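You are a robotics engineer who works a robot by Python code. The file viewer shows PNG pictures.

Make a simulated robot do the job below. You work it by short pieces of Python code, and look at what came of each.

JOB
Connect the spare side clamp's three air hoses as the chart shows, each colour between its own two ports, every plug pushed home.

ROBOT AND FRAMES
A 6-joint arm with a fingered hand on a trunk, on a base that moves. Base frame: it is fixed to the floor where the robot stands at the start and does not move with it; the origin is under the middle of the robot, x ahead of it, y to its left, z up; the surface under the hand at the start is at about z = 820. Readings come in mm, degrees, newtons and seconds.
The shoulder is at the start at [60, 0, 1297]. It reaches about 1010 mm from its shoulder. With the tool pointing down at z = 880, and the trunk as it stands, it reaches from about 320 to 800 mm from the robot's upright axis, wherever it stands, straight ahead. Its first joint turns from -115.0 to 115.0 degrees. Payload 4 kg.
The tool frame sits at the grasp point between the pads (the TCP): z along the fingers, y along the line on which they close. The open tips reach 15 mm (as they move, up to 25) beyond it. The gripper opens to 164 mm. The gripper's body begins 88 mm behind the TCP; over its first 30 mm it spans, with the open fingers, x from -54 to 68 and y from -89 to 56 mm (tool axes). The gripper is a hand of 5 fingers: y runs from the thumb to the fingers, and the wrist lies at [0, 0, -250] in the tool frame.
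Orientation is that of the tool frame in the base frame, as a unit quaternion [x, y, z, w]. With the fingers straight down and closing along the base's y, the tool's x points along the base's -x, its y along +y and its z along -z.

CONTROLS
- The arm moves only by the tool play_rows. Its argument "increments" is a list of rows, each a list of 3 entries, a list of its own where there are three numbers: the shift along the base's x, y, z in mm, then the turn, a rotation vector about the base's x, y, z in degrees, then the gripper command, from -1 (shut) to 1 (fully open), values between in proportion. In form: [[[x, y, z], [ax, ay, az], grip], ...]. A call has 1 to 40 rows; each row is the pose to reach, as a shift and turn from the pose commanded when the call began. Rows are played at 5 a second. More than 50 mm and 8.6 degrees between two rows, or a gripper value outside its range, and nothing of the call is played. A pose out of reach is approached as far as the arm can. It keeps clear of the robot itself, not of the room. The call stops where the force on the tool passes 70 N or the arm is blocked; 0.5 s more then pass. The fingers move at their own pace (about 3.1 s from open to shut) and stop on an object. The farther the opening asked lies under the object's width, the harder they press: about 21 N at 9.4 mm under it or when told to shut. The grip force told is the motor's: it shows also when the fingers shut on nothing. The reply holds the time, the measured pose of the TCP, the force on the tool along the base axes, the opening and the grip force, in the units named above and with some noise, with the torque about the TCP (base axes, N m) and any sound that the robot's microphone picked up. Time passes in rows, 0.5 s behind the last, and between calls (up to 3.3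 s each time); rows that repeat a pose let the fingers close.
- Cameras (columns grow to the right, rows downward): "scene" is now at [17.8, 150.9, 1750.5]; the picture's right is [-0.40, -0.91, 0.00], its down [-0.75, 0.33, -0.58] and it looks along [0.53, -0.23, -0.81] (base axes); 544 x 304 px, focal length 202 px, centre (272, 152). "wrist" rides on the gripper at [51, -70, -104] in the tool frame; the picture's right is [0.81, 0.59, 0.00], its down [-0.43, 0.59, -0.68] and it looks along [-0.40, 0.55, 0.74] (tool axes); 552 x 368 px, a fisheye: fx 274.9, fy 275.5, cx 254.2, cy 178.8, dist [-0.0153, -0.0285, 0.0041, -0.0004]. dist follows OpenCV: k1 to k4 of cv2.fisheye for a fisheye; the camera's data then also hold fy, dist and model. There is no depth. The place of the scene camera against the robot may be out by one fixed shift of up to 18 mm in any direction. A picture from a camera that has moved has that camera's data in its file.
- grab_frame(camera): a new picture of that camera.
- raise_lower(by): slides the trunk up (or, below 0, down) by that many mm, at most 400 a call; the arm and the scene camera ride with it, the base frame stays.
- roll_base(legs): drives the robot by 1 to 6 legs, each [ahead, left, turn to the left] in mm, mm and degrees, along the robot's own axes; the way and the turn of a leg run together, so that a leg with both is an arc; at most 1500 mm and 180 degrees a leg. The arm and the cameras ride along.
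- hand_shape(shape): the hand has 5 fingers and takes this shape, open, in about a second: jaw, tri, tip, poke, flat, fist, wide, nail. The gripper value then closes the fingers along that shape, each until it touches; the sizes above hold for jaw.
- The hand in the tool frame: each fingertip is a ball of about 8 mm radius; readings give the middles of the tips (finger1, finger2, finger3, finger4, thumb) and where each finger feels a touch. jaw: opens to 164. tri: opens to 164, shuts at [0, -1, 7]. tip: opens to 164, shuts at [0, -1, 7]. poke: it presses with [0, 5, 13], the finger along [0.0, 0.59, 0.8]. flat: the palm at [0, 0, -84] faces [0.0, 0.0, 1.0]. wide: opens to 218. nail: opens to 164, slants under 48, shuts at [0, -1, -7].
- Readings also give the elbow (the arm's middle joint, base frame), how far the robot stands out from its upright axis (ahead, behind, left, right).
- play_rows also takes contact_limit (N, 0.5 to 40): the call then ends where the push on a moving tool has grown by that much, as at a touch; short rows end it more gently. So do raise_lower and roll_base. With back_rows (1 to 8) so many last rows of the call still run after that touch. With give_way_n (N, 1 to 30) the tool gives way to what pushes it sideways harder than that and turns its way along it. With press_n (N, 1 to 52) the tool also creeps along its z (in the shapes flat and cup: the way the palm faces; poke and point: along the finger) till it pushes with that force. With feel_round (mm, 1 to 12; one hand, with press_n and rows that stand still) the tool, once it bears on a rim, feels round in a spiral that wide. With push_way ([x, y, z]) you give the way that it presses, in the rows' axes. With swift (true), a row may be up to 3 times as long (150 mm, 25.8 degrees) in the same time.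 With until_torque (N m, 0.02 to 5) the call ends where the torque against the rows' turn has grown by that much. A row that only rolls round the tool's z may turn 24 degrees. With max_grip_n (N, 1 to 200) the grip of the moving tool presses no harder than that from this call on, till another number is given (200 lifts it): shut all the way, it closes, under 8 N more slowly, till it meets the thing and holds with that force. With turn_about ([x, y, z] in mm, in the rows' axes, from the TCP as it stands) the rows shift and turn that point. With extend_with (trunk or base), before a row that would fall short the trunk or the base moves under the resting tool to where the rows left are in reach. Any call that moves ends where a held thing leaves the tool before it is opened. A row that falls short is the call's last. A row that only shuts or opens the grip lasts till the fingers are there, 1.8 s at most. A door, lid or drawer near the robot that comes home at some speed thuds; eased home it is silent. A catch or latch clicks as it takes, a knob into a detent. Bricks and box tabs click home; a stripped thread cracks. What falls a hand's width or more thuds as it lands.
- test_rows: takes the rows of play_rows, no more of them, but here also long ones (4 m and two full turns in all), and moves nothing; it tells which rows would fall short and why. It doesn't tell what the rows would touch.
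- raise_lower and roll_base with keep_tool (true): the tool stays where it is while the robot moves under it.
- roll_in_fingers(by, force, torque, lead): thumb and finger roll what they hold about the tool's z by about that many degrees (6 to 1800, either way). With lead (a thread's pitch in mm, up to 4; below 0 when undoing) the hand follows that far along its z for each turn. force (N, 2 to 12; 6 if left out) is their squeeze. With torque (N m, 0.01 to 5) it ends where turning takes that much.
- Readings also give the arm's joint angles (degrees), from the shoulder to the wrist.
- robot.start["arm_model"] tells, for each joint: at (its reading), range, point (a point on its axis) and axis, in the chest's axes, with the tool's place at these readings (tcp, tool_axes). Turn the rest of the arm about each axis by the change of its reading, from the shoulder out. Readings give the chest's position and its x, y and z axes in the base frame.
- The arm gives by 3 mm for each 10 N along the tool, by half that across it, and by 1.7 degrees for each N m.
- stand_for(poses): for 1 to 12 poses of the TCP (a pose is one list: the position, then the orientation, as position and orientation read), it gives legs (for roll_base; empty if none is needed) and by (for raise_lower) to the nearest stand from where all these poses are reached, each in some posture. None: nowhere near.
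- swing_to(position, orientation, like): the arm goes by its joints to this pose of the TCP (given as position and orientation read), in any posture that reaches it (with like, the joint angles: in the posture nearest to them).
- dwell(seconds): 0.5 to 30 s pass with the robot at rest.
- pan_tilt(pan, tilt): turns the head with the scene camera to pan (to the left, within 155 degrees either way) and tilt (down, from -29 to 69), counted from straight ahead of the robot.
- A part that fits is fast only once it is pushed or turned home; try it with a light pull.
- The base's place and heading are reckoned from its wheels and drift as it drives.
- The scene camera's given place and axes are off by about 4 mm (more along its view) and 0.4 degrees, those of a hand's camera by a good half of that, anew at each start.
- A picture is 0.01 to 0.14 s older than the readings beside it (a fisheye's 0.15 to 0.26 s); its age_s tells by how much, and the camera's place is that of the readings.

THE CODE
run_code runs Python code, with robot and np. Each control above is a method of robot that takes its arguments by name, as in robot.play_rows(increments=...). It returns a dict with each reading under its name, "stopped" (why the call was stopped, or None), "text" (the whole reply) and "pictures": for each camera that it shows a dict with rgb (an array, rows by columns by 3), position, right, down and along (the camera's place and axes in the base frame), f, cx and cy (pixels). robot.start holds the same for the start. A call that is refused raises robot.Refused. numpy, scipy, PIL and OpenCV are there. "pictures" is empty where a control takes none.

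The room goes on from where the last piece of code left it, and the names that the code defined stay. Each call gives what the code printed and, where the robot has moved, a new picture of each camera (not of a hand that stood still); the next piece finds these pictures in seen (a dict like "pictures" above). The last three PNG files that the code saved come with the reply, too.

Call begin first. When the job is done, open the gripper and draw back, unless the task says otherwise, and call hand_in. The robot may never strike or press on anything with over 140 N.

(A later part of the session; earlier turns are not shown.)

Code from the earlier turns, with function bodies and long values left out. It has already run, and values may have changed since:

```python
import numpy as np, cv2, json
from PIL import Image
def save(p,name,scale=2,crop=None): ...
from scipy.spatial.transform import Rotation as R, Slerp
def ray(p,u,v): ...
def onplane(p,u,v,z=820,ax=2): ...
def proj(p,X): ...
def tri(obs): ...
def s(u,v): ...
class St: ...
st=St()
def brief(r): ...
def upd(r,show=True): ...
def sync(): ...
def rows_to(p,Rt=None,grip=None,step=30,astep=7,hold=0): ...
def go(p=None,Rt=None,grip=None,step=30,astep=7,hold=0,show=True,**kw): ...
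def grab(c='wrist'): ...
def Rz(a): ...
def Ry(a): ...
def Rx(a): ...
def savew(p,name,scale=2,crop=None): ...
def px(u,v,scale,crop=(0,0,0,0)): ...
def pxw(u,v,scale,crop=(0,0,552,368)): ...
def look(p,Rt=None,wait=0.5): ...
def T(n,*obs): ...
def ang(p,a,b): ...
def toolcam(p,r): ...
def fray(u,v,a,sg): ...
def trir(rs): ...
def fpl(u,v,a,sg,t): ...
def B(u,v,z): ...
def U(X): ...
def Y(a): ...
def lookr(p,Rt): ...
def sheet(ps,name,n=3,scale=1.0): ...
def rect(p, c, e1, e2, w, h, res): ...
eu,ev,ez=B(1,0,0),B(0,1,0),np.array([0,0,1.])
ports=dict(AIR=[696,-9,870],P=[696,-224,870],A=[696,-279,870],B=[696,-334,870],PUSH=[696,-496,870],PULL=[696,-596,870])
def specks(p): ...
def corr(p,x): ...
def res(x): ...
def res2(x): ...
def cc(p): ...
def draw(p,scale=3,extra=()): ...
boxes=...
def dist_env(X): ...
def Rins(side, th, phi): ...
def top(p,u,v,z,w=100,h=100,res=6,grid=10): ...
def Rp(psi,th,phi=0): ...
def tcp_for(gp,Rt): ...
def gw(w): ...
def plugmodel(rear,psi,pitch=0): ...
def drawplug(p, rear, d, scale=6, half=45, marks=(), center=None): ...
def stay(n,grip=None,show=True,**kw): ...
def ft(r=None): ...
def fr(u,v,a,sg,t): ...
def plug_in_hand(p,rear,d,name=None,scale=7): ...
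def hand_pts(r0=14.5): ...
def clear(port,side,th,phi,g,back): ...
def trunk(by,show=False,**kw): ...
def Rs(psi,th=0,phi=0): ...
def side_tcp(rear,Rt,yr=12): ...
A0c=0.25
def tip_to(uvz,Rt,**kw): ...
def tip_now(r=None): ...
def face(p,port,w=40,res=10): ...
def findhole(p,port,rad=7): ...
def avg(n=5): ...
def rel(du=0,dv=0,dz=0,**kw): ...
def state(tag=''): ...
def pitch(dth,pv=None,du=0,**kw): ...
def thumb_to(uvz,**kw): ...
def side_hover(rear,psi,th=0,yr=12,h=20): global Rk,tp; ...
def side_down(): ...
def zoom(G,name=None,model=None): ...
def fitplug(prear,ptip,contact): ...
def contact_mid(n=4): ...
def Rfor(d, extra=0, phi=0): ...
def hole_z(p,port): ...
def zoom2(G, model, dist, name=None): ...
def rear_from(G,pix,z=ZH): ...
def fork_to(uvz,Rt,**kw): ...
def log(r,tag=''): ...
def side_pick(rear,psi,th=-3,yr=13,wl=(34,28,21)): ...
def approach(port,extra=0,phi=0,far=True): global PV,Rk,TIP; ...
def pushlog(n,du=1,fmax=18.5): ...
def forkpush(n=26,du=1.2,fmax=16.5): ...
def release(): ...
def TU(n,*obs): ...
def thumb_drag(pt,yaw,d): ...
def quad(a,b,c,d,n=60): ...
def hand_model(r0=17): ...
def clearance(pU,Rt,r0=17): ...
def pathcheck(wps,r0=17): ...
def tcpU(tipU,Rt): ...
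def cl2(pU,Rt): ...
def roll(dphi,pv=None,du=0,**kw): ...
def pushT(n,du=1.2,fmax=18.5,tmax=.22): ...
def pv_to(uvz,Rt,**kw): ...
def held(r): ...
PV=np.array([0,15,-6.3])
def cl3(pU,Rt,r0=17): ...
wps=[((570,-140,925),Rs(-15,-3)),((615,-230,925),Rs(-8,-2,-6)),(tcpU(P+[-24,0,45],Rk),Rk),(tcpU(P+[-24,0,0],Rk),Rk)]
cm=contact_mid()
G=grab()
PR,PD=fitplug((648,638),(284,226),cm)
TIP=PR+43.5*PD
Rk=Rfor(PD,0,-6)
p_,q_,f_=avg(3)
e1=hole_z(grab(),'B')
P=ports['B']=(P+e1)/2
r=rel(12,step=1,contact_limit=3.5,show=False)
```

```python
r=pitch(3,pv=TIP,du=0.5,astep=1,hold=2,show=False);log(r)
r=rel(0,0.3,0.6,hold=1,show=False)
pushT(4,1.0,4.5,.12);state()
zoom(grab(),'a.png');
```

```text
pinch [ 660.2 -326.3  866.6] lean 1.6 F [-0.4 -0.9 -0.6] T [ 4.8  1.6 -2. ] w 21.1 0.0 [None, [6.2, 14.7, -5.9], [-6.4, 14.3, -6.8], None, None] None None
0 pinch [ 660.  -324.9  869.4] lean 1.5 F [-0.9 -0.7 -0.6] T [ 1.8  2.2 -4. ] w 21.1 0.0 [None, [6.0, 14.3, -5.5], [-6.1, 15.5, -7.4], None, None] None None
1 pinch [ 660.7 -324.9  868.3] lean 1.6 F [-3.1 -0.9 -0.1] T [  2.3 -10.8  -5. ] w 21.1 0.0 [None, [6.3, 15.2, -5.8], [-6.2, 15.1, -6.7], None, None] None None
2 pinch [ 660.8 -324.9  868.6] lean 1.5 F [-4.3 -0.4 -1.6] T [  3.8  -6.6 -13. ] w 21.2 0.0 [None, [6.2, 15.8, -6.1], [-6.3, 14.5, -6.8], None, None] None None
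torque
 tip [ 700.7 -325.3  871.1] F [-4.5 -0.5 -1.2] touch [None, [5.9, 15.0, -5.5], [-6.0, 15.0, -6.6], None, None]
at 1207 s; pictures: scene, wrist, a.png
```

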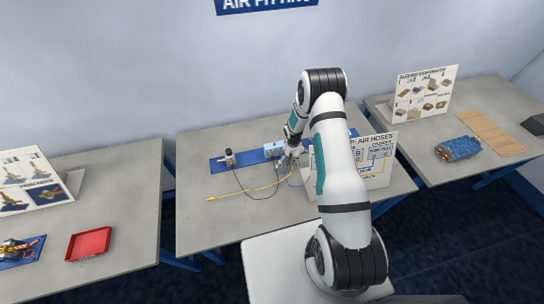

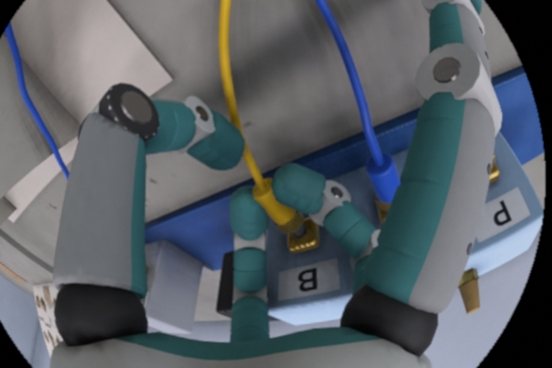

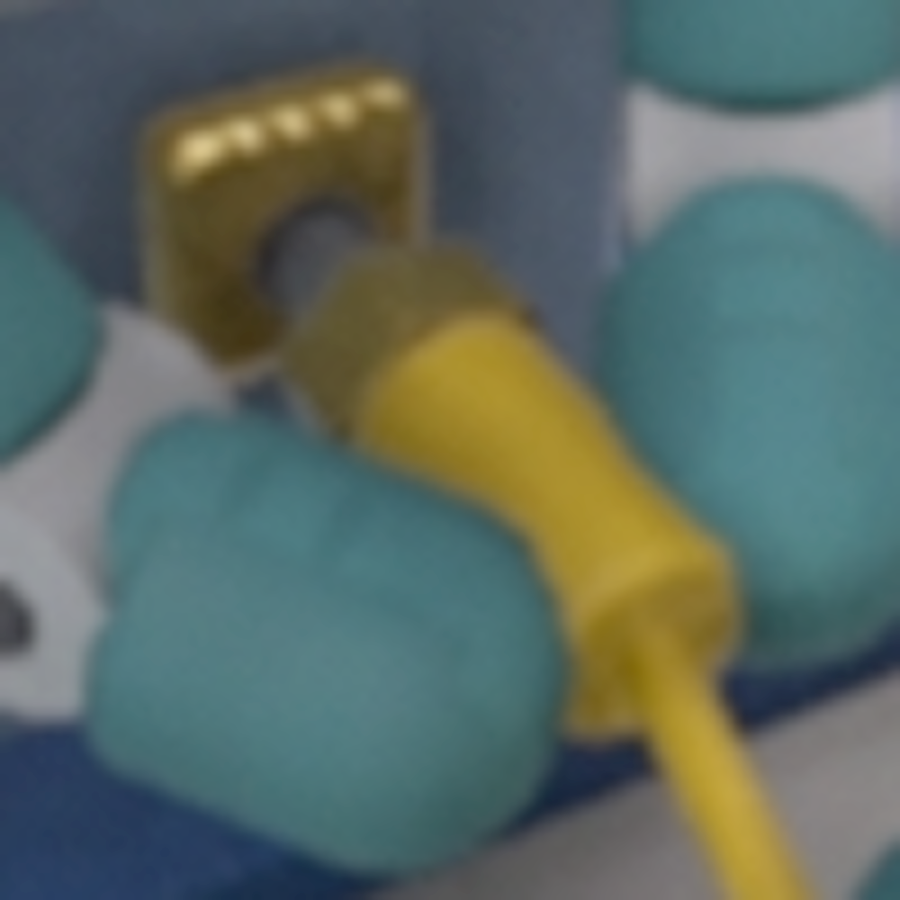

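```python
def leanstep(dth,dphi,du,dz=0,**kw):
    Rw=R.from_rotvec(eu*dphi,degrees=True)*R.from_rotvec(-ev*dth,degrees=True);c=st.p+st.R.apply(PV);Rn=Rw*st.R
    return go(c-Rn.apply(PV)+eu*du+ez*dz,Rn,astep=1,hold=2,show=False,**kw)
r=leanstep(3,-1,0,0.5);log(r)
r=leanstep(3,-1,1.2,0.3);log(r);print(cl3(U(st.r['position']),st.R))
state()
zoom(grab(),'a.png');
```

```text
pinch [ 661.8 -325.6  867.8] lean 4.3 F [-3.3 -1.1 -0.9] T [-0.5  4.  -4. ] w 21.3 0.0 [None, [6.1, 14.8, -6.1], [-7.6, 15.5, -7.4], None, None] None None
 pinch [ 661.8 -325.9  867. ] lean 7.1 F [-4.4 -0.9 -1.8] T [ 4.3  6.5 -6. ] w 20.7 0.1 [None, [5.7, 14.8, -6.1], [-6.9, 15.5, -6.8], None, None] None None
cam 75 wr 18 f4c 34 | f2 5.9 f3 4.3 f1 7 f4 32
 tip [ 701.3 -325.9  873.5] F [-4.5 -0.8 -1.6] touch [None, [5.8, 14.5, -6.0], [-6.9, 14.9, -6.7], None, None]
at 1212 s; pictures: scene, wrist, a.png
```

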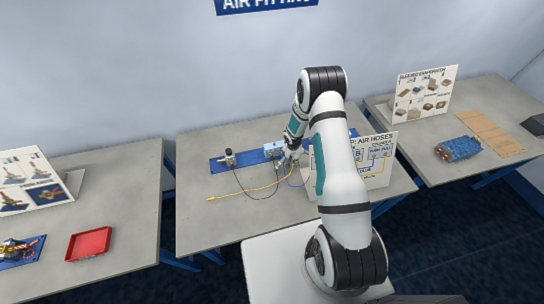

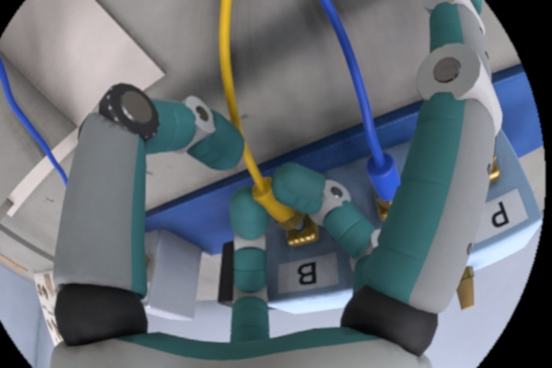

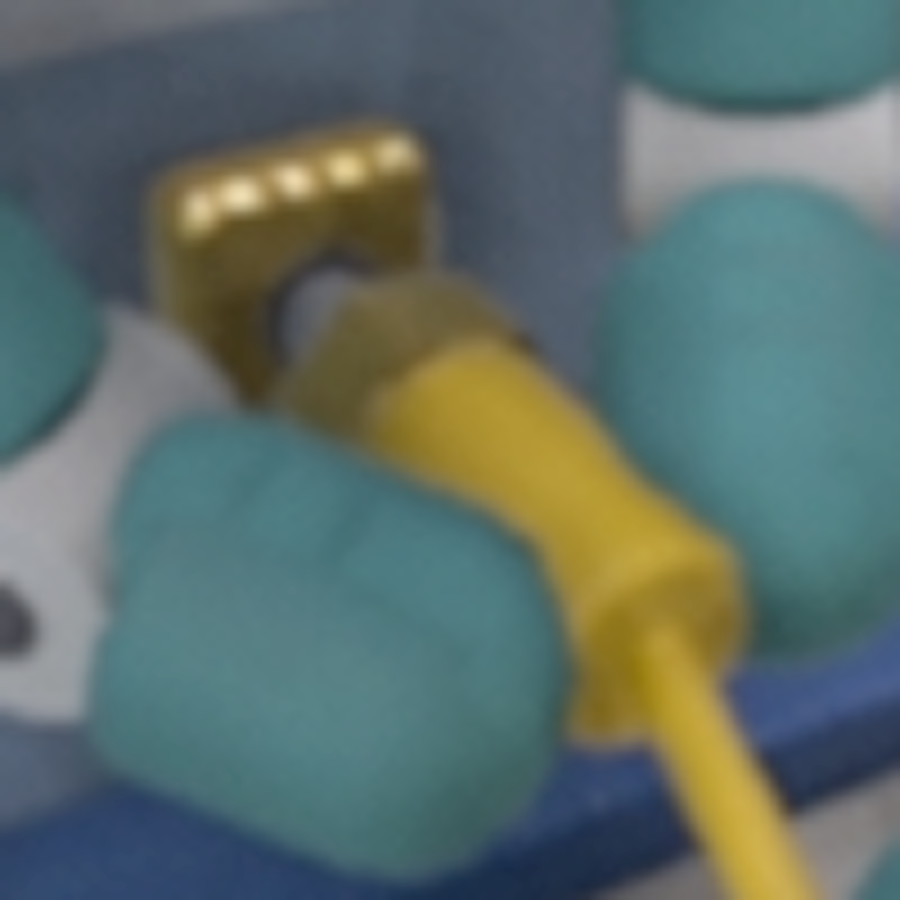

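```python
r=rel(0,-0.5,2.2,hold=3,show=False);log(r)
pushT(6,1.0,9,.15);state()
zoom(grab(),'a.png');
```

```text
pinch [ 663.2 -326.1  869.6] lean 7.1 F [-4.3 -0.6 -2.3] T [-0.1  9.1 -1. ] w 20.7 0.1 [None, [5.9, 14.6, -5.0], [-7.6, 15.4, -6.8], None, None] None None
0 pinch [ 663.9 -325.8  869.6] lean 7.1 F [-4.5 -0.2 -2. ] T [-0.2  2.  -1. ] w 20.7 0.1 [None, [5.5, 15.6, -6.0], [-7.0, 14.4, -8.2], None, None] None None
1 pinch [ 663.9 -325.8  869.7] lean 7.1 F [-5.  -0.4 -2.4] T [-1.2  1.9 -3. ] w 20.9 0.1 [None, [6.7, 14.8, -5.9], [-7.9, 15.2, -6.9], None, None] None None
2 pinch [ 664.1 -325.7  869.6] lean 7.2 F [-6.6  0.  -2.5] T [-1.9 -9.3 -4. ] w 21.3 0.1 [None, [6.2, 15.2, -6.9], [-5.8, 14.9, -7.3], None, None] None None
3 pinch [ 664.3 -326.6  869.6] lean 7.3 F [-9.6 -0.4 -1.6] T [  1.2 -19.  -13. ] w 21.3 0.0 [None, [5.4, 15.0, -5.8], [-6.3, 15.7, -6.8], None, None] None None
 tip [ 703.8 -326.8  876.3] F [-9.7 -0.6 -1.2] touch [None, [5.9, 15.3, -5.8], [-6.2, 15.6, -7.0], None, None]
at 1217 s; pictures: scene, wrist, a.png
```

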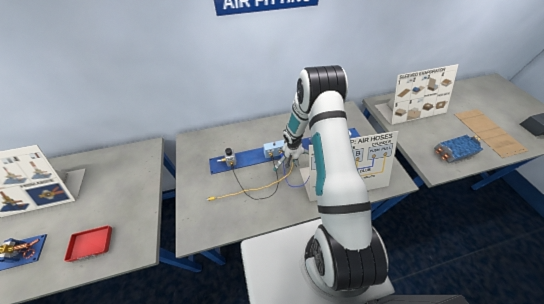

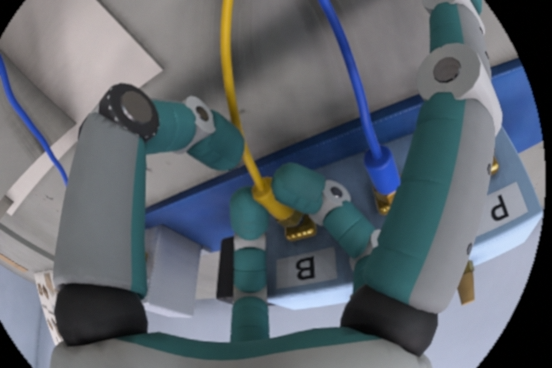

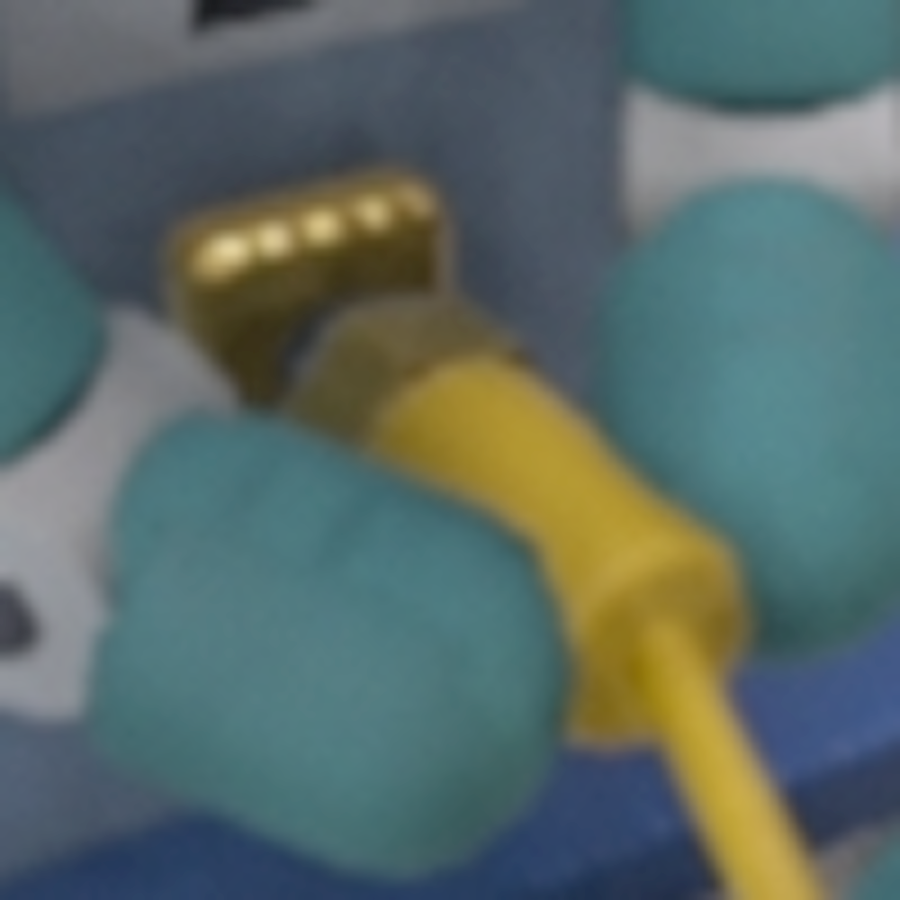

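```python
r=leanstep(3,-1.5,0,0.3);log(r);print(cl3(U(st.r['position']),st.R))
r=leanstep(2.5,-1,1.0,0.3);log(r);print(cl3(U(st.r['position']),st.R))
pushT(5,1.0,13,.2);state();print(cl3(U(st.r['position']),st.R),U(st.R.apply([0,0,-1])))
zoom(grab(),'a.png');
```

```text
pinch [ 664.8 -325.7  869.9] lean 10.0 F [-6.2  0.  -1.7] T [-0.7  6.   0. ] w 21.1 0.0 [None, [6.1, 14.9, -5.7], [-5.7, 14.3, -6.9], None, None] None None
cam 77 wr 17 f4c 38 | f2 4.5 f3 3.5 f1 6 f4 35
 pinch [ 666.  -325.6  869.9] lean 12.5 F [-5.8 -0.  -2.2] T [ 2.8 10.4 -4. ] w 20.7 0.2 [None, [5.3, 14.3, -6.2], [-6.8, 14.5, -7.6], None, None] None None
cam 79 wr 15 f4c 38 | f2 4.7 f3 4.3 f1 3 f4 35
0 pinch [ 666.6 -326.5  869.2] lean 12.5 F [-8.2 -0.1 -2.6] T [5.  8.6 2. ] w 21.2 0.0 [None, [6.0, 14.3, -6.3], [-6.0, 15.9, -6.6], None, None] None None
1 pinch [ 666.7 -326.3  868.8] lean 12.5 F [-9.   0.5 -2.7] T [1.1 8.2 2. ] w 21.2 0.1 [None, [6.2, 14.2, -5.7], [-5.4, 14.9, -6.9], None, None] None None
2 pinch [ 667.2 -326.2  868.9] lean 12.3 F [-10.6  -0.7  -2.6] T [2.9 1.3 6. ] w 20.3 0.0 [None, [5.5, 13.7, -5.8], [-5.8, 15.0, -7.3], None, None] None None
3 pinch [ 668.3 -325.7  868.9] lean 12.3 F [-11.9  -0.1  -2.5] T [1.5 4.2 4. ] w 21.7 0.2 [None, [6.0, 14.3, -6.6], [-5.5, 14.4, -7.0], None, None] None None
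4 pinch [ 668.6 -326.   868.5] lean 12.4 F [-12.4   0.2  -1.7] T [2.  0.2 3. ] w 21.0 0.1 [None, [6.0, 14.1, -6.6], [-6.3, 15.3, -6.8], None, None] None None
 tip [ 707.3 -325.7  878.6] F [-13.2  -0.1  -1.8] touch [None, [6.1, 13.4, -5.9], [-5.9, 15.3, -5.8], None, None]
cam 80 wr 16 f4c 40 | f2 2.1 f3 1.6 f1 2 f4 34 [-0.2  0.2  1. ]
at 1225 s; pictures: scene, wrist, a.png
```

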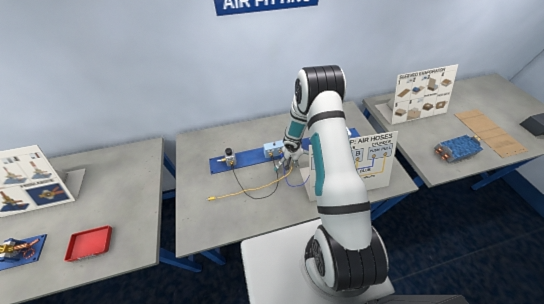

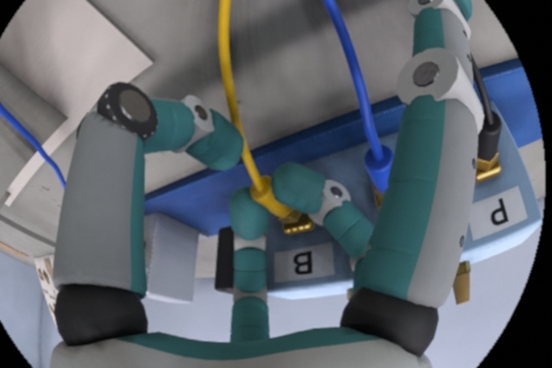

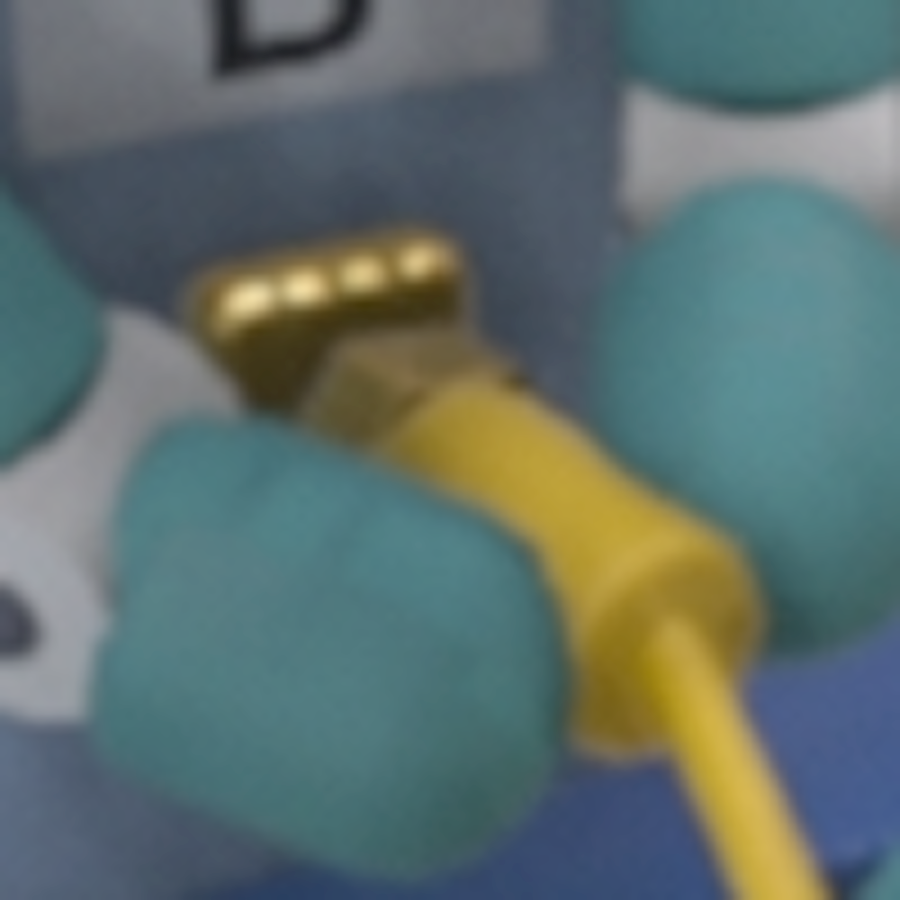

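```python
pushT(3,1.0,16,.15)
ok=release();print(ok)
p_,q_,f_=avg(3);print(U(p_+q_.apply(PV)),f_,st.r.get('touch'));st.p,st.R=p_,q_
G=grab();Image.fromarray(top(G,682,-326,869.5,50,60,12,5)).save('b.png')
Rf=Rs(A0c,9,-10);print(cl3(np.array([652,-326,869])-U(Rf.apply(PV)),Rf))
```

```text
0 pinch [ 669.4 -325.9  871.1] lean 12.5 F [-12.9  -0.4  -2.4] T [ 3.9 -7.6 14. ] w 20.0 0.0 [None, [6.2, 14.6, -6.3], [-6.0, 15.0, -6.5], None, None] None None
torque
ease pinch [ 668.7 -325.6  869.5] lean 12.6 F [-8.  -0.7 -1.9] T [2.7 2.3 0. ] w 21.6 0.1 [None, [7.3, 16.4, -5.9], [-5.0, 16.4, -5.5], None, None] None None
ease pinch [ 667.2 -325.5  871.5] lean 12.6 F [-4.  -0.4 -1.9] T [5.9 9.8 2. ] w 21.8 0.1 [None, [7.1, 17.9, -4.7], [-5.8, 17.4, -5.0], None, None] None None
ease pinch [ 667.9 -325.1  871.6] lean 12.7 F [-1.   0.1 -2.2] T [ 0.5 13.1  3. ] w 20.8 0.0 [None, [6.3, 16.3, -5.1], [-7.1, 17.2, -5.4], None, None] None None
open pinch [ 668.2 -325.3  869.9] lean 12.6 F [ 1.9  0.2 -2.2] T [ 3.8 10.5 -3. ] w 26.4 0.0 [None, [6.0, 16.8, -7.2], [-5.9, 16.6, -7.0], None, None] None None
open pinch [ 666.1 -325.3  868.1] lean 12.7 F [-4.7 -0.6 -2.1] T [-1.8 -2.2 10. ] w 33.5 0.1 [None, [6.7, 19.0, -8.5], [-6.8, 20.1, -7.2], None, None] None None
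open pinch [ 663.8 -326.2  868. ] lean 13.0 F [-8.6 -0.4 -1.2] T [ -3.3 -31.6  29. ] w 41.6 0.1 [None, [36.2, 64.4, -41.8], [-6.7, 27.2, -6.7], None, None] None None
open pinch [ 662.4 -325.8  868.7] lean 12.9 F [-4.6 -1.2 -0. ] T [  6.2 -10.3   9. ] w 50.6 0.0 [None, [42.8, 66.6, -42.0], None, None, None] None None
True
[ 662.4 -324.5  869.6] [-1.4  0.1  0.6] [None, [40.6, 66.7, -41.9], None, None, None]
cam 74 wr 15 f4c 25 | f2 15.7 f3 15.5 f1 5 f4 36
at 1236 s; pictures: scene, wrist, b.png
```

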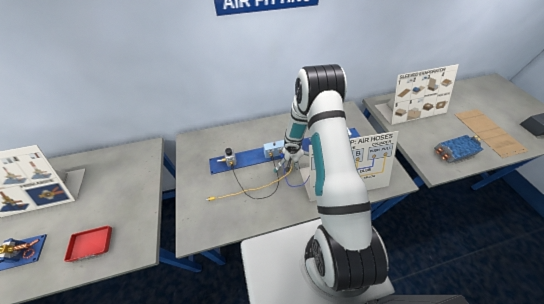

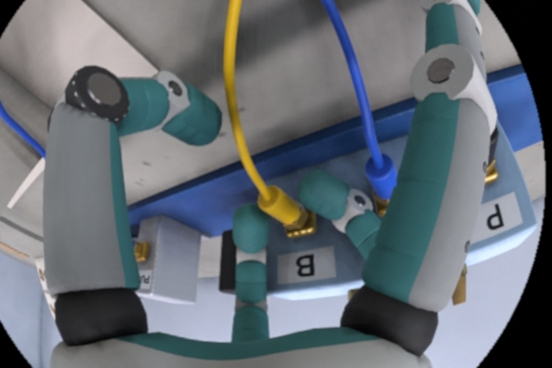

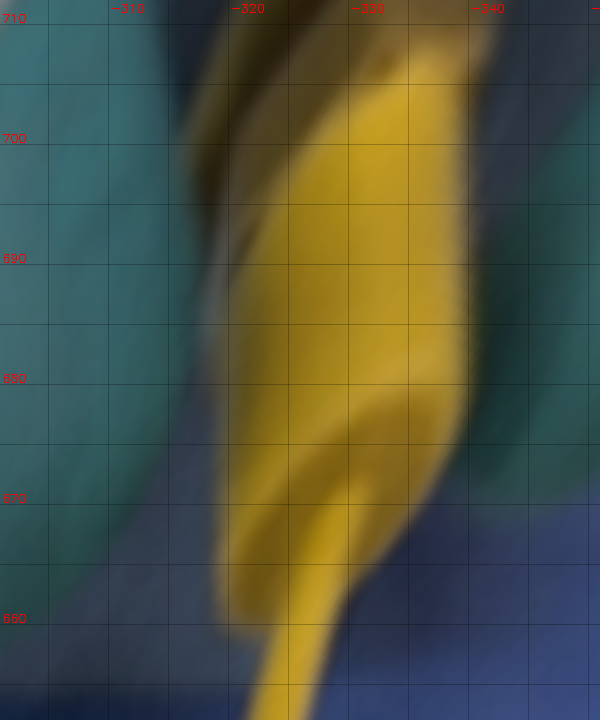

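```python
r=pv_to([658,-325.7,869.8],Rs(A0c,11,-10),step=2,astep=1,hold=1,show=False,contact_limit=3);log(r)
r=pv_to([651.5,-325.7,870],Rs(A0c,10.5,-10),step=2,astep=1,hold=2,show=False,contact_limit=3);log(r)
r=stay(4,gw(30),False,max_grip_n=200);log(r)
r=stay(4,gw(20.3),False);log(r)
r=rel(12,step=1,contact_limit=3,show=False);log(r)
r=pitch(1.5,astep=1,hold=2,show=False);log(r)
r=rel(1.5,hold=2,show=False);log(r)
p_,q_,f_=avg(4);print(U(p_+q_.apply(PV)),f_,st.r['touch'],cl3(U(p_),q_))
print(contact_mid())
zoom(grab(),'a.png');
```

```text
pinch [ 658.5 -327.6  868.7] lean 11.1 F [-0.   0.4 -0.4] T [-0.1  1.   2. ] w 50.0 0.1 None None None
 pinch [ 651.5 -326.6  868.2] lean 10.6 F [ 0.5 -0.   0.8] T [4.  0.5 0. ] w 50.0 0.1 None None None
 pinch [ 651.5 -326.7  868.2] lean 10.5 F [ 0.1  0.1 -0. ] T [-0.2  2.   2. ] w 29.2 0.1 None None None
 pinch [ 651.3 -326.6  868.2] lean 10.5 F [ 0.   0.3 -0. ] T [-1.2  1.9  3. ] w 20.9 0.2 None None None
 pinch [ 660.8 -326.9  869. ] lean 10.5 F [-2.7  0.1  0.3] T [0.9 1.1 1. ] w 20.9 0.1 [None, [7.0, 19.6, -6.4], [-6.0, 20.0, -6.3], None, None] None stopped in row 12: the force on the tool changed by as much as was asked; the commanded pose now lies on the row's line, as far along as the tool got
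 pinch [ 660.3 -326.8  869.1] lean 12.3 F [-3.9  1.  -0.3] T [ 2.7 -5.7  2. ] w 20.4 0.0 [None, [6.8, 20.9, -6.5], [-7.4, 19.6, -6.0], None, None] None None
 pinch [ 661.1 -327.7  869.6] lean 12.1 F [-5.1  1.5  0. ] T [ 3.3 -2.6  8. ] w 20.9 0.1 [None, [6.3, 19.0, -6.4], [-5.8, 19.1, -5.4], None, None] None None
[ 661.  -327.8  869.7] [-5.7  1.2  0. ] [None, [6.7, 18.5, -6.2], [-5.8, 20.0, -5.9], None, None] cam 76 wr 12 f4c 32 | f2 8.4 f3 8.7 f1 4 f4 35
[ 0.6 19.5 -6.2]
at 1252 s; pictures: scene, wrist, a.png
```

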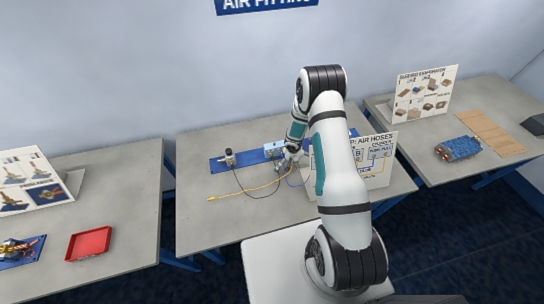

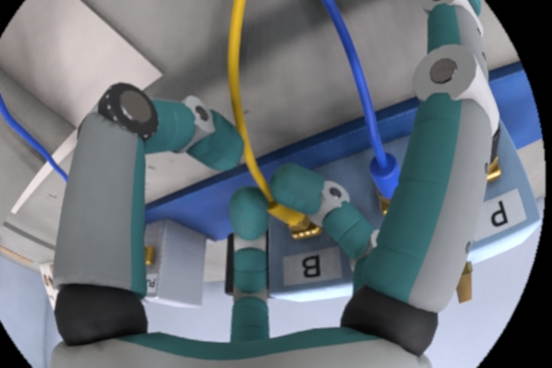

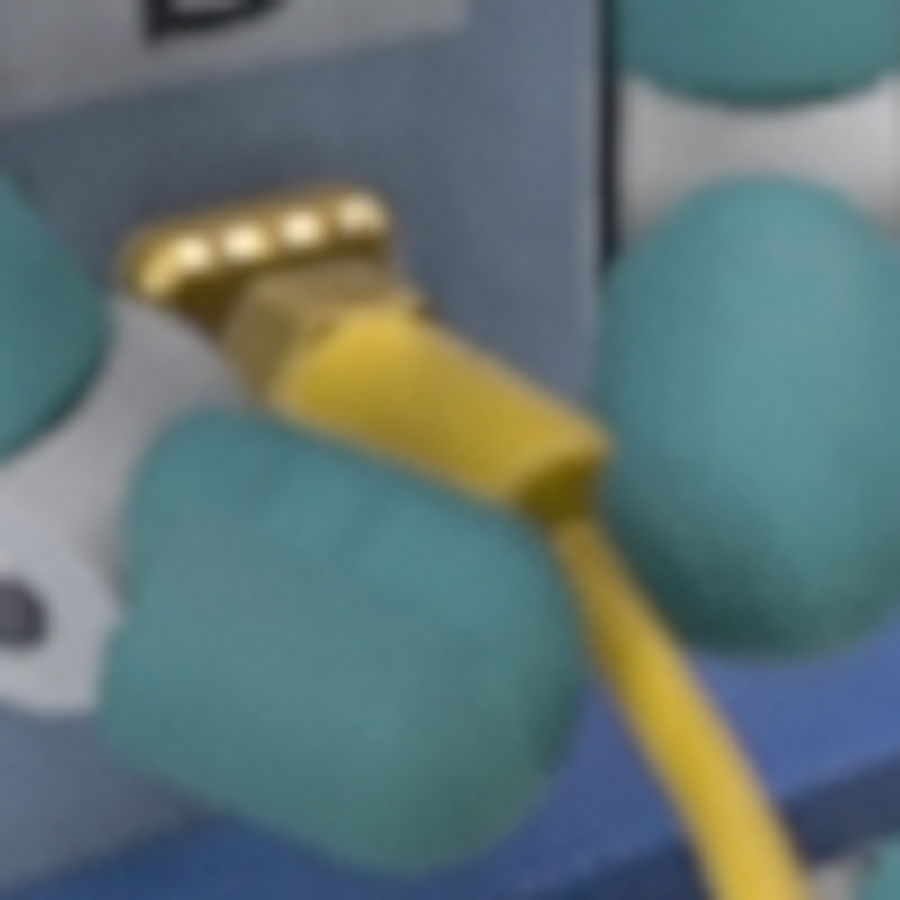

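```python
r=rel(0,1.1,0,hold=2,show=False);log(r)
r=rel(10,step=2.6,hold=2,show=False);log(r)
state()
zoom(grab(),'a.png');
```

```text
pinch [ 661.  -327.4  869.8] lean 12.1 F [-6.4  1.1 -0.1] T [ 0.6 -5.   6. ] w 20.7 0.1 [None, [5.6, 19.1, -6.5], [-6.0, 19.0, -6.6], None, None] None None
 pinch [ 666.7 -325.9  869.1] lean 12.0 F [-16.    1.7   0.6] T [  2.2 -18.9  10. ] w 20.7 0.1 [None, [7.1, 16.4, -7.0], [-6.5, 16.7, -7.5], None, None] snap None
 tip [ 703.5 -327.5  879.5] F [-19.4   2.3   1.4] touch [None, [7.2, 17.7, -6.6], [-6.0, 18.2, -5.7], None, None]
at 1256 s; pictures: scene, wrist, a.png
```

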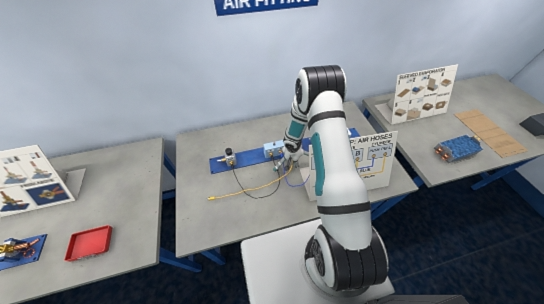

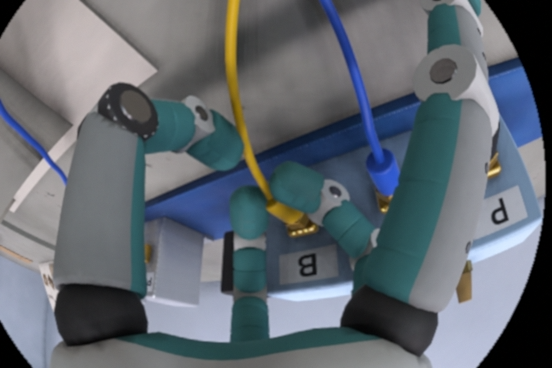

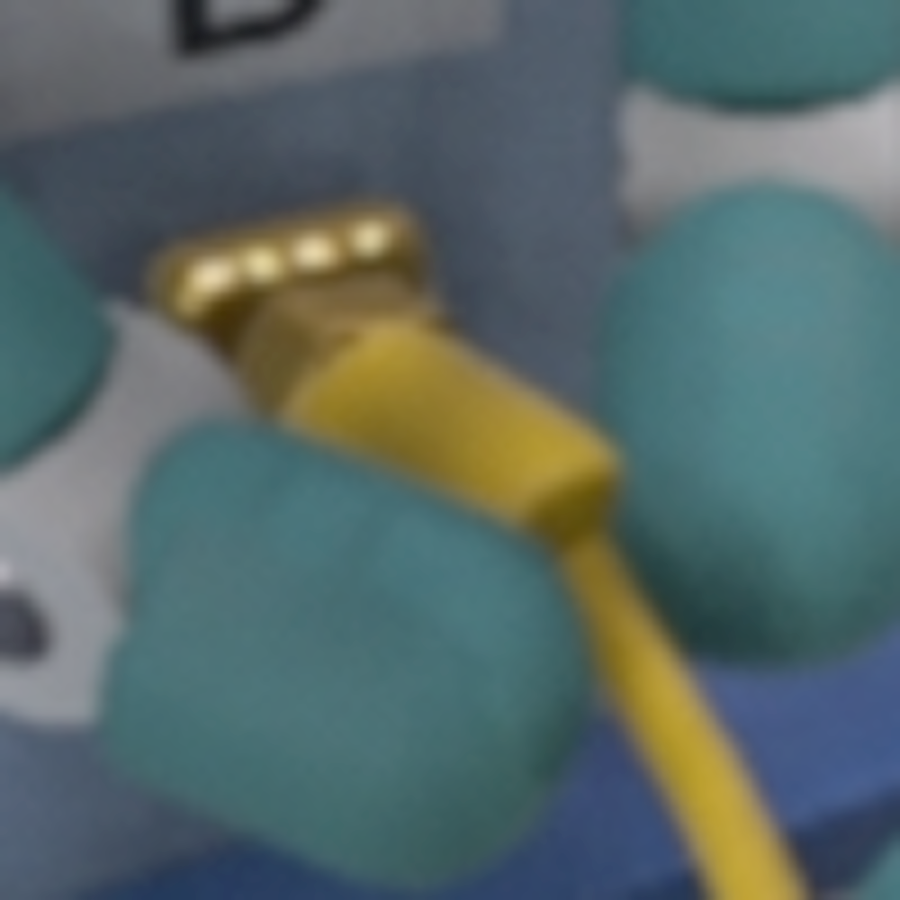

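```python
r=rel(-12,step=2,hold=2,show=False);log(r)
r=pv_to([655,-326,870],Rs(A0c,9,-9),step=2,astep=1,hold=2,show=False);log(r)
r=stay(4,gw(36),False);log(r)
r=stay(4,gw(52),False);log(r)
assert not r.get('touch')
r=pv_to([650,-326,900],Rs(A0c,4,-6),step=4,astep=1,hold=1,show=False,contact_limit=3);log(r)
assert not r['stopped']
r=pv_to([655,-320,960],Rs(A0c,0,-3),step=5,astep=1,hold=1,show=False,contact_limit=3);log(r)
assert not r['stopped']
go(B(700,-300,1000),Rs(-10),grip=0.8,hold=3,show=False)
G=look(B(696,-305,975),Y(-144))
Image.fromarray(top(G,684,-300,870.8,100,60,10,5)).save('a.png')
S=robot.grab_frame(camera='scene')['pictures']['scene']
Image.fromarray(cv2.resize(S['rgb'][110:260,170:370],None,fx=5,fy=5,interpolation=cv2.INTER_CUBIC)).save('b.png')
```

```text
pinch [ 659.  -325.6  870.3] lean 12.3 F [-7.3  2.6  2.3] T [ 1.9 -7.8 10. ] w 21.6 0.0 [None, [6.5, 23.8, -4.9], [-6.6, 23.0, -6.0], None, None] None None
 pinch [ 655.8 -326.9  869.6] lean 9.2 F [0.1 0.4 0.1] T [-0.6  5.   2. ] w 20.7 0.0 None None None
 pinch [ 655.8 -326.9  869.6] lean 9.2 F [ 0.1 -0.1  0.1] T [-4.3  2.5 -4. ] w 36.1 0.1 None None None
 pinch [ 655.8 -326.9  869.6] lean 9.2 F [ 0.  -0.1  0. ] T [ 0.9  1.1 -2. ] w 50.5 0.1 None None None
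 pinch [ 650.1 -325.7  899.4] lean 4.0 F [ 0.   0.  -0.3] T [-2.2  1.8  6. ] w 50.5 0.1 None None None
 pinch [ 655.7 -320.2  959.8] lean 0.2 F [-0.3  0.3 -0.2] T [ 0.1 -1.   1. ] w 50.5 0.1 None None None
at 1271 s; pictures: scene, wrist, a.png, b.png
```

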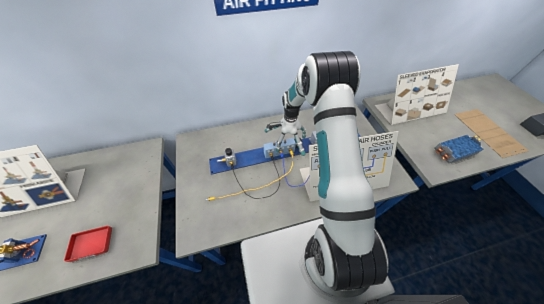

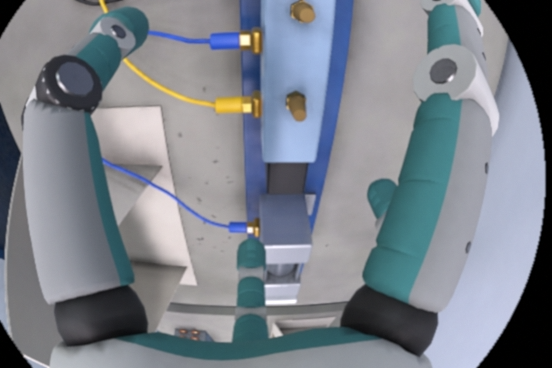

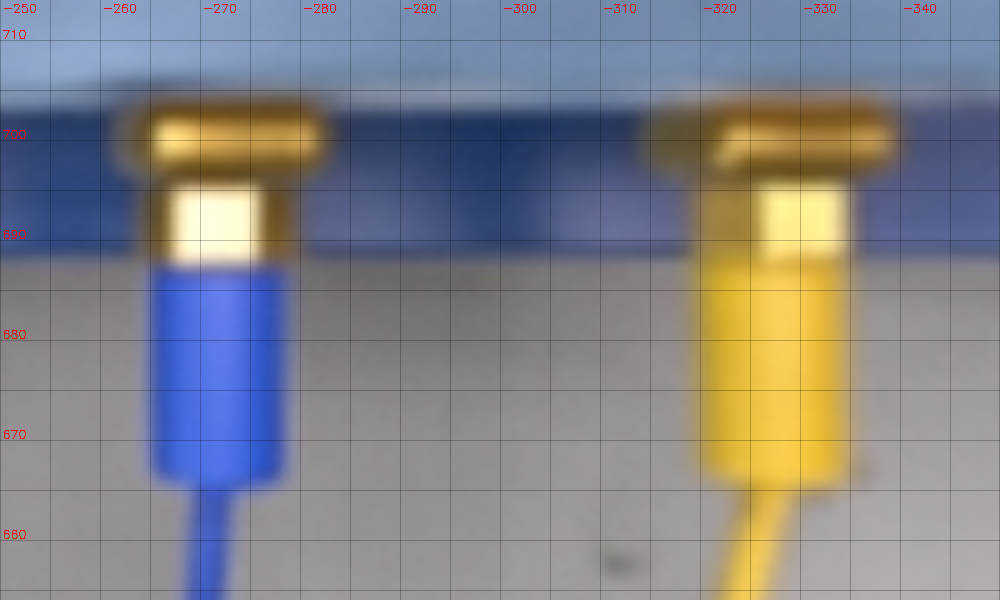

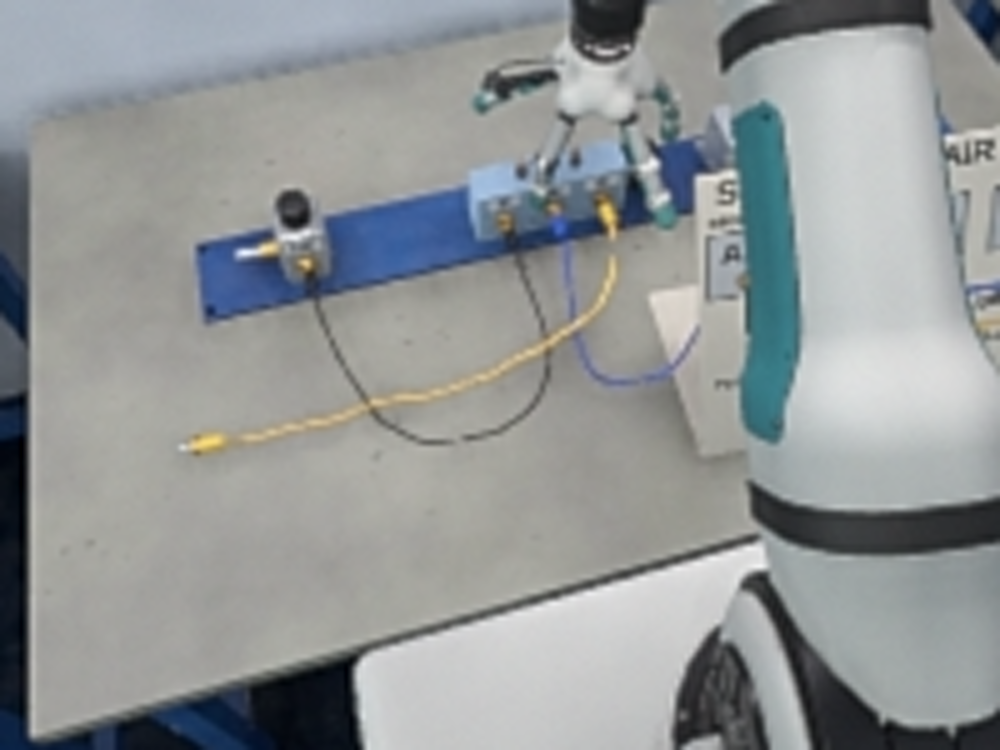

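```python
go(B(650,-170,1010),Rs(0),show=False)
go(B(560,60,980),Rs(70),show=False)
G=look(B(545,95,890),Rs(90))
print(st.r['joint angles'])
Image.fromarray(top(G,540,95,827.5,140,100,7,10)).save('a.png')
```

```text
[-36.7, 56.1, 0.0, 98.1, 0.5, 25.6, -53.6]
at 1277 s; pictures: scene, wrist, a.png
```

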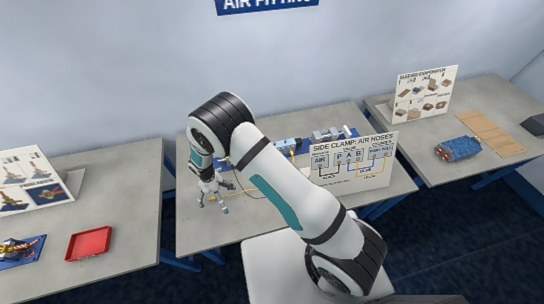

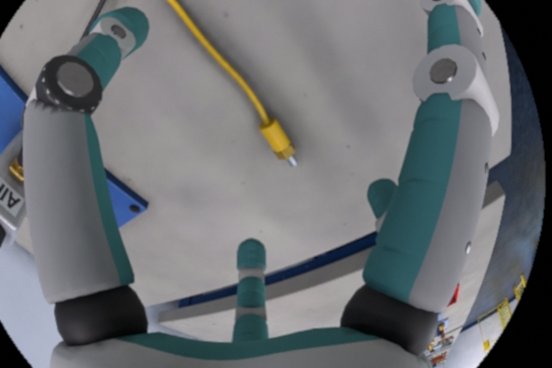

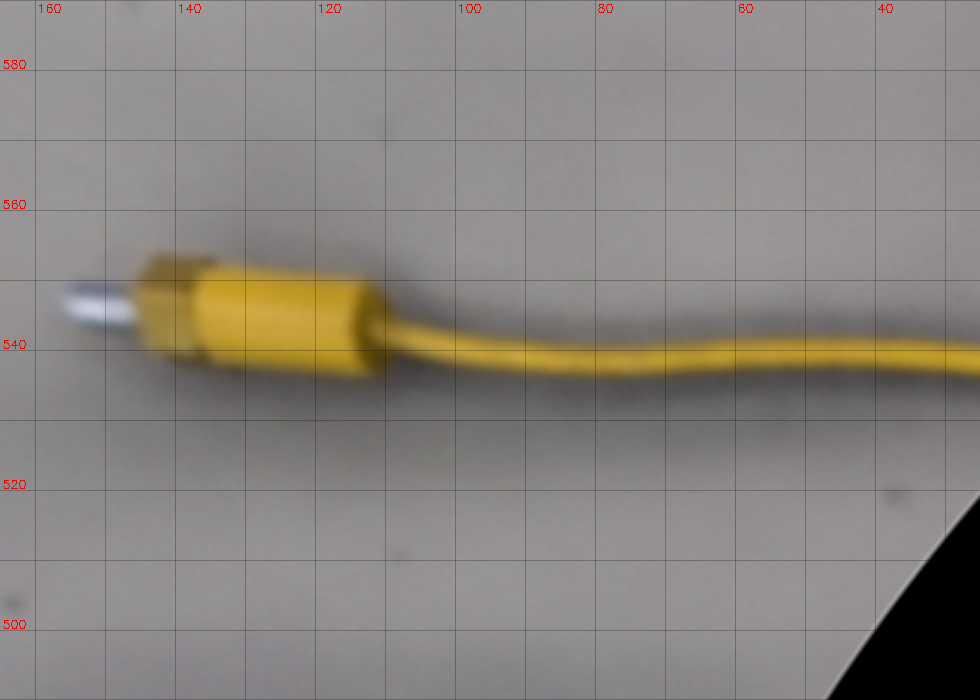

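```python
side_pick([543,112,827.5],85,-4,13)
cm=contact_mid();print(cm)
G=grab();zoom(G,'a.png');
```

```text
time:1283.3 | position:[550.0, 33.8, 822.2] | orientation:[0.099, 0.994, -0.036, -0.002] | force:[0.0, -0.2, 1.8] | torque:[-0.02, -0.01, 0.0] | gripper_width:43.0 | finger_force:0.1 | stopped:stopped in row 8: the force on the tool changed by as much as was asked; the commanded pose now lies on the row's line, as far along as the tool got
   >> touch: [-, [16.9, 24.5, -0.8], -, -, -]
   tips [[110.7, -35.6, -8.8], [16.4, 24.2, -7.5], [-16.8, 24.2, -7.7], [-112.8, -37.6, -12.3], [-0.2, -29.9, -7.0]]
 pinch [543.4 113.4 827.4] lean -0.2 F [-0.2  0.   0.6] T [-6.  -0.7 -2. ] w 33.5 0.1 None None None
 pinch [543.4 113.3 827.5] lean -0.2 F [ 0.1 -0.1  0.3] T [ 0.2 -2.   3. ] w 27.9 0.1 [None, [7.2, 18.3, -6.0], [-7.8, 17.6, -4.4], None, None] None None
 pinch [543.3 113.1 827.8] lean -0.2 F [-0.  -0.4  1.5] T [ 3.1 -0.6  0. ] w 21.0 0.1 [None, [7.4, 15.2, -5.9], [-6.6, 15.1, -5.6], None, None] None None
 pinch [543.6 113.7 868.2] lean -0.2 F [-0.3 -0.1 -0.3] T [1.  0.1 2. ] w 20.8 0.0 [None, [7.1, 14.9, -6.6], [-6.8, 15.2, -4.9], None, None] None None
   tips [[112.9, -37.0, -10.5], [11.6, 15.3, -7.5], [-11.4, 14.5, -7.3], [-113.5, -36.6, -11.3], [0.1, -18.0, -7.7]]
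[-0.3 15.  -6.6]
at 1294 s; pictures: scene, wrist, b.png, a.png
```

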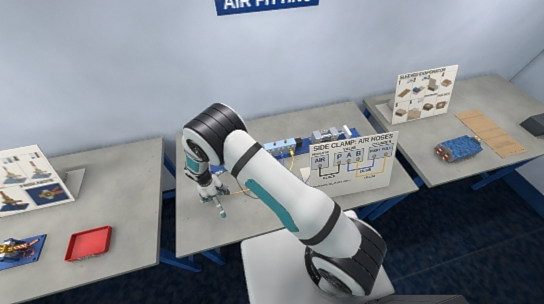

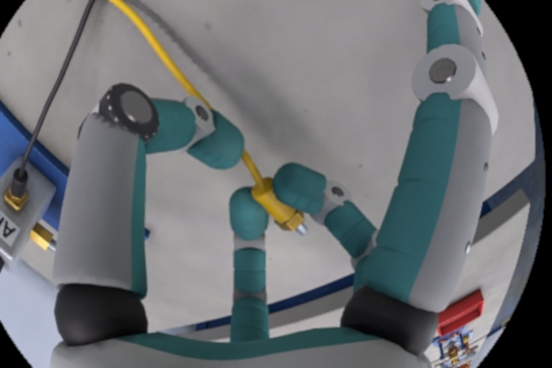

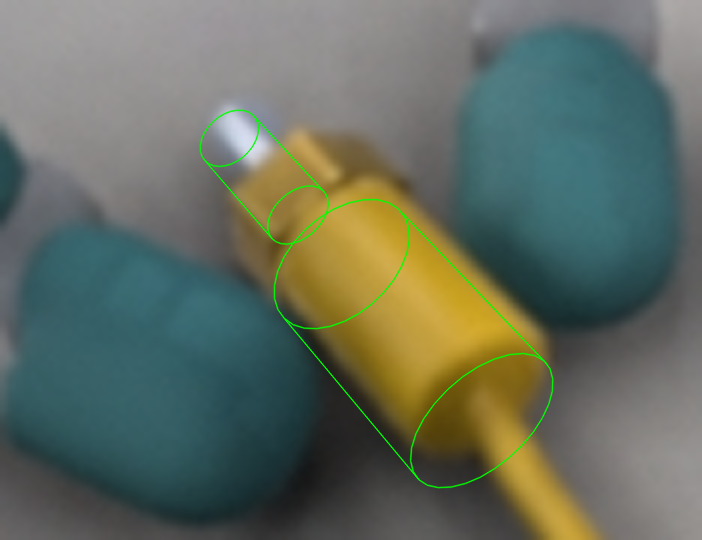

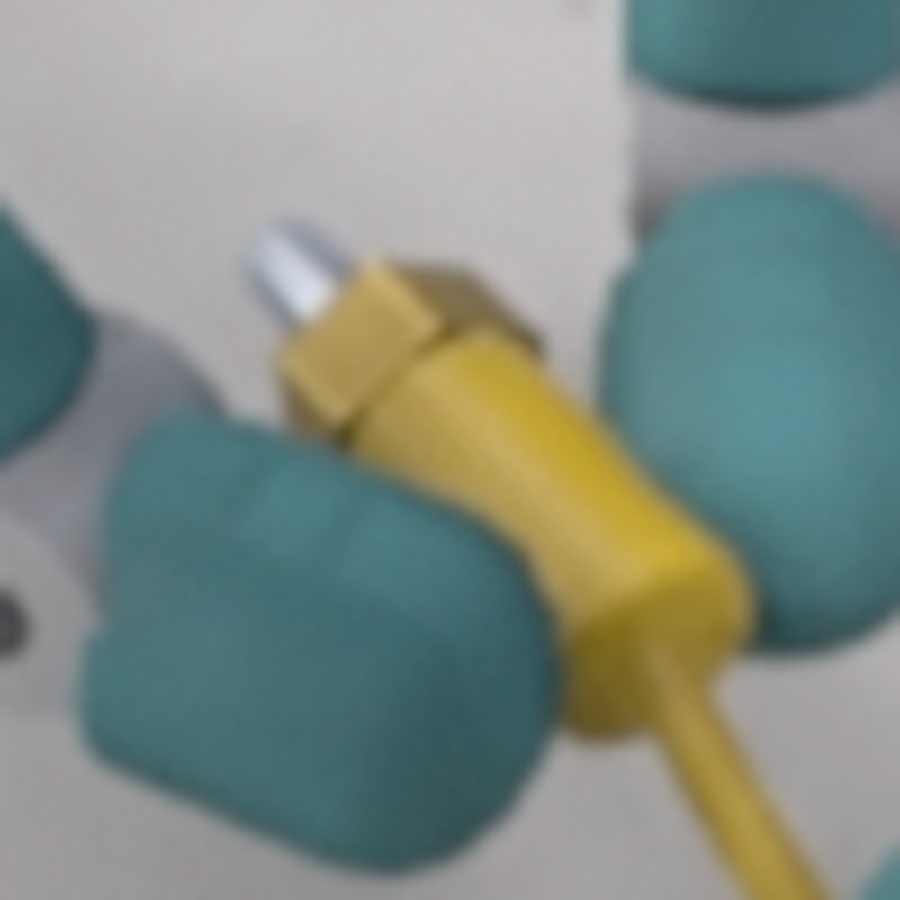

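```python
PR,PD=fitplug((657,645),(285,260),cm);TIP=PR+43.5*PD
r=go(B(525,40,950),Rs(60),step=15,astep=4,show=False);log(r)
r=go(B(520,-100,1070),Rs(25),step=15,astep=4,show=False);log(r)
r=trunk(45);print(r['chest position'])
r=go(B(560,-220,1190),Rs(5),step=15,astep=3,show=False);log(r)
r=go(B(670,-280,1190),Rs(-15),step=12,astep=3,show=False);log(r)
r=go(B(740,-340,1150),Rs(-30),step=12,astep=3,hold=2,show=False);log(r)
G=grab();zoom(G,'a.png',(PR,PD))
S=robot.grab_frame(camera='scene')['pictures']['scene']
Image.fromarray(cv2.resize(S['rgb'][90:230,220:400],None,fx=5,fy=5,interpolation=cv2.INTER_CUBIC)).save('b.png')
```

```text
rear [-0.3 10.5 -6.7] yaw(to +x) -1.5 pitch(nose to +z) 1.2 tip [-1.5 54.  -5.8] res [ 0.1 -0.1  0.  -0.   0.2  0.   0.1]
 pinch [532.1  54.6 956.7] lean -0.1 F [ 0.7  0.2 -0.5] T [ 0.1 -1.  -1. ] w 20.8 0.0 [None, [6.5, 14.9, -6.0], [-6.7, 14.8, -5.5], None, None] None None
 pinch [ 532.3  -91.7 1075.6] lean 0.0 F [-0.   0.1  0.1] T [-2.9 -1.3 -2. ] w 21.1 0.1 [None, [6.6, 15.2, -7.3], [-6.9, 14.3, -7.0], None, None] None None
[38.4, -229.2, 1364.5]
 pinch [ 574.8 -218.4 1194.7] lean -0.1 F [ 0.8 -0.1 -0.4] T [0.6 3.1 0. ] w 20.8 0.2 [None, [7.2, 15.3, -6.4], [-5.9, 15.3, -5.4], None, None] None None
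 pinch [ 684.  -284.8 1196.7] lean -0.1 F [-1.  -0.2 -1.4] T [ 4.1 -0.5  2. ] w 20.8 0.1 [None, [6.0, 15.1, -6.1], [-7.2, 14.7, -6.7], None, None] None None
 pinch [ 751.7 -349.1 1155.2] lean -0.0 F [ 0.3 -0.1 -0.3] T [0. 0. 1.] w 20.8 0.1 [None, [6.1, 15.2, -5.4], [-7.7, 14.6, -5.3], None, None] None None
at 1309 s; pictures: scene, wrist, a.png, b.png
```

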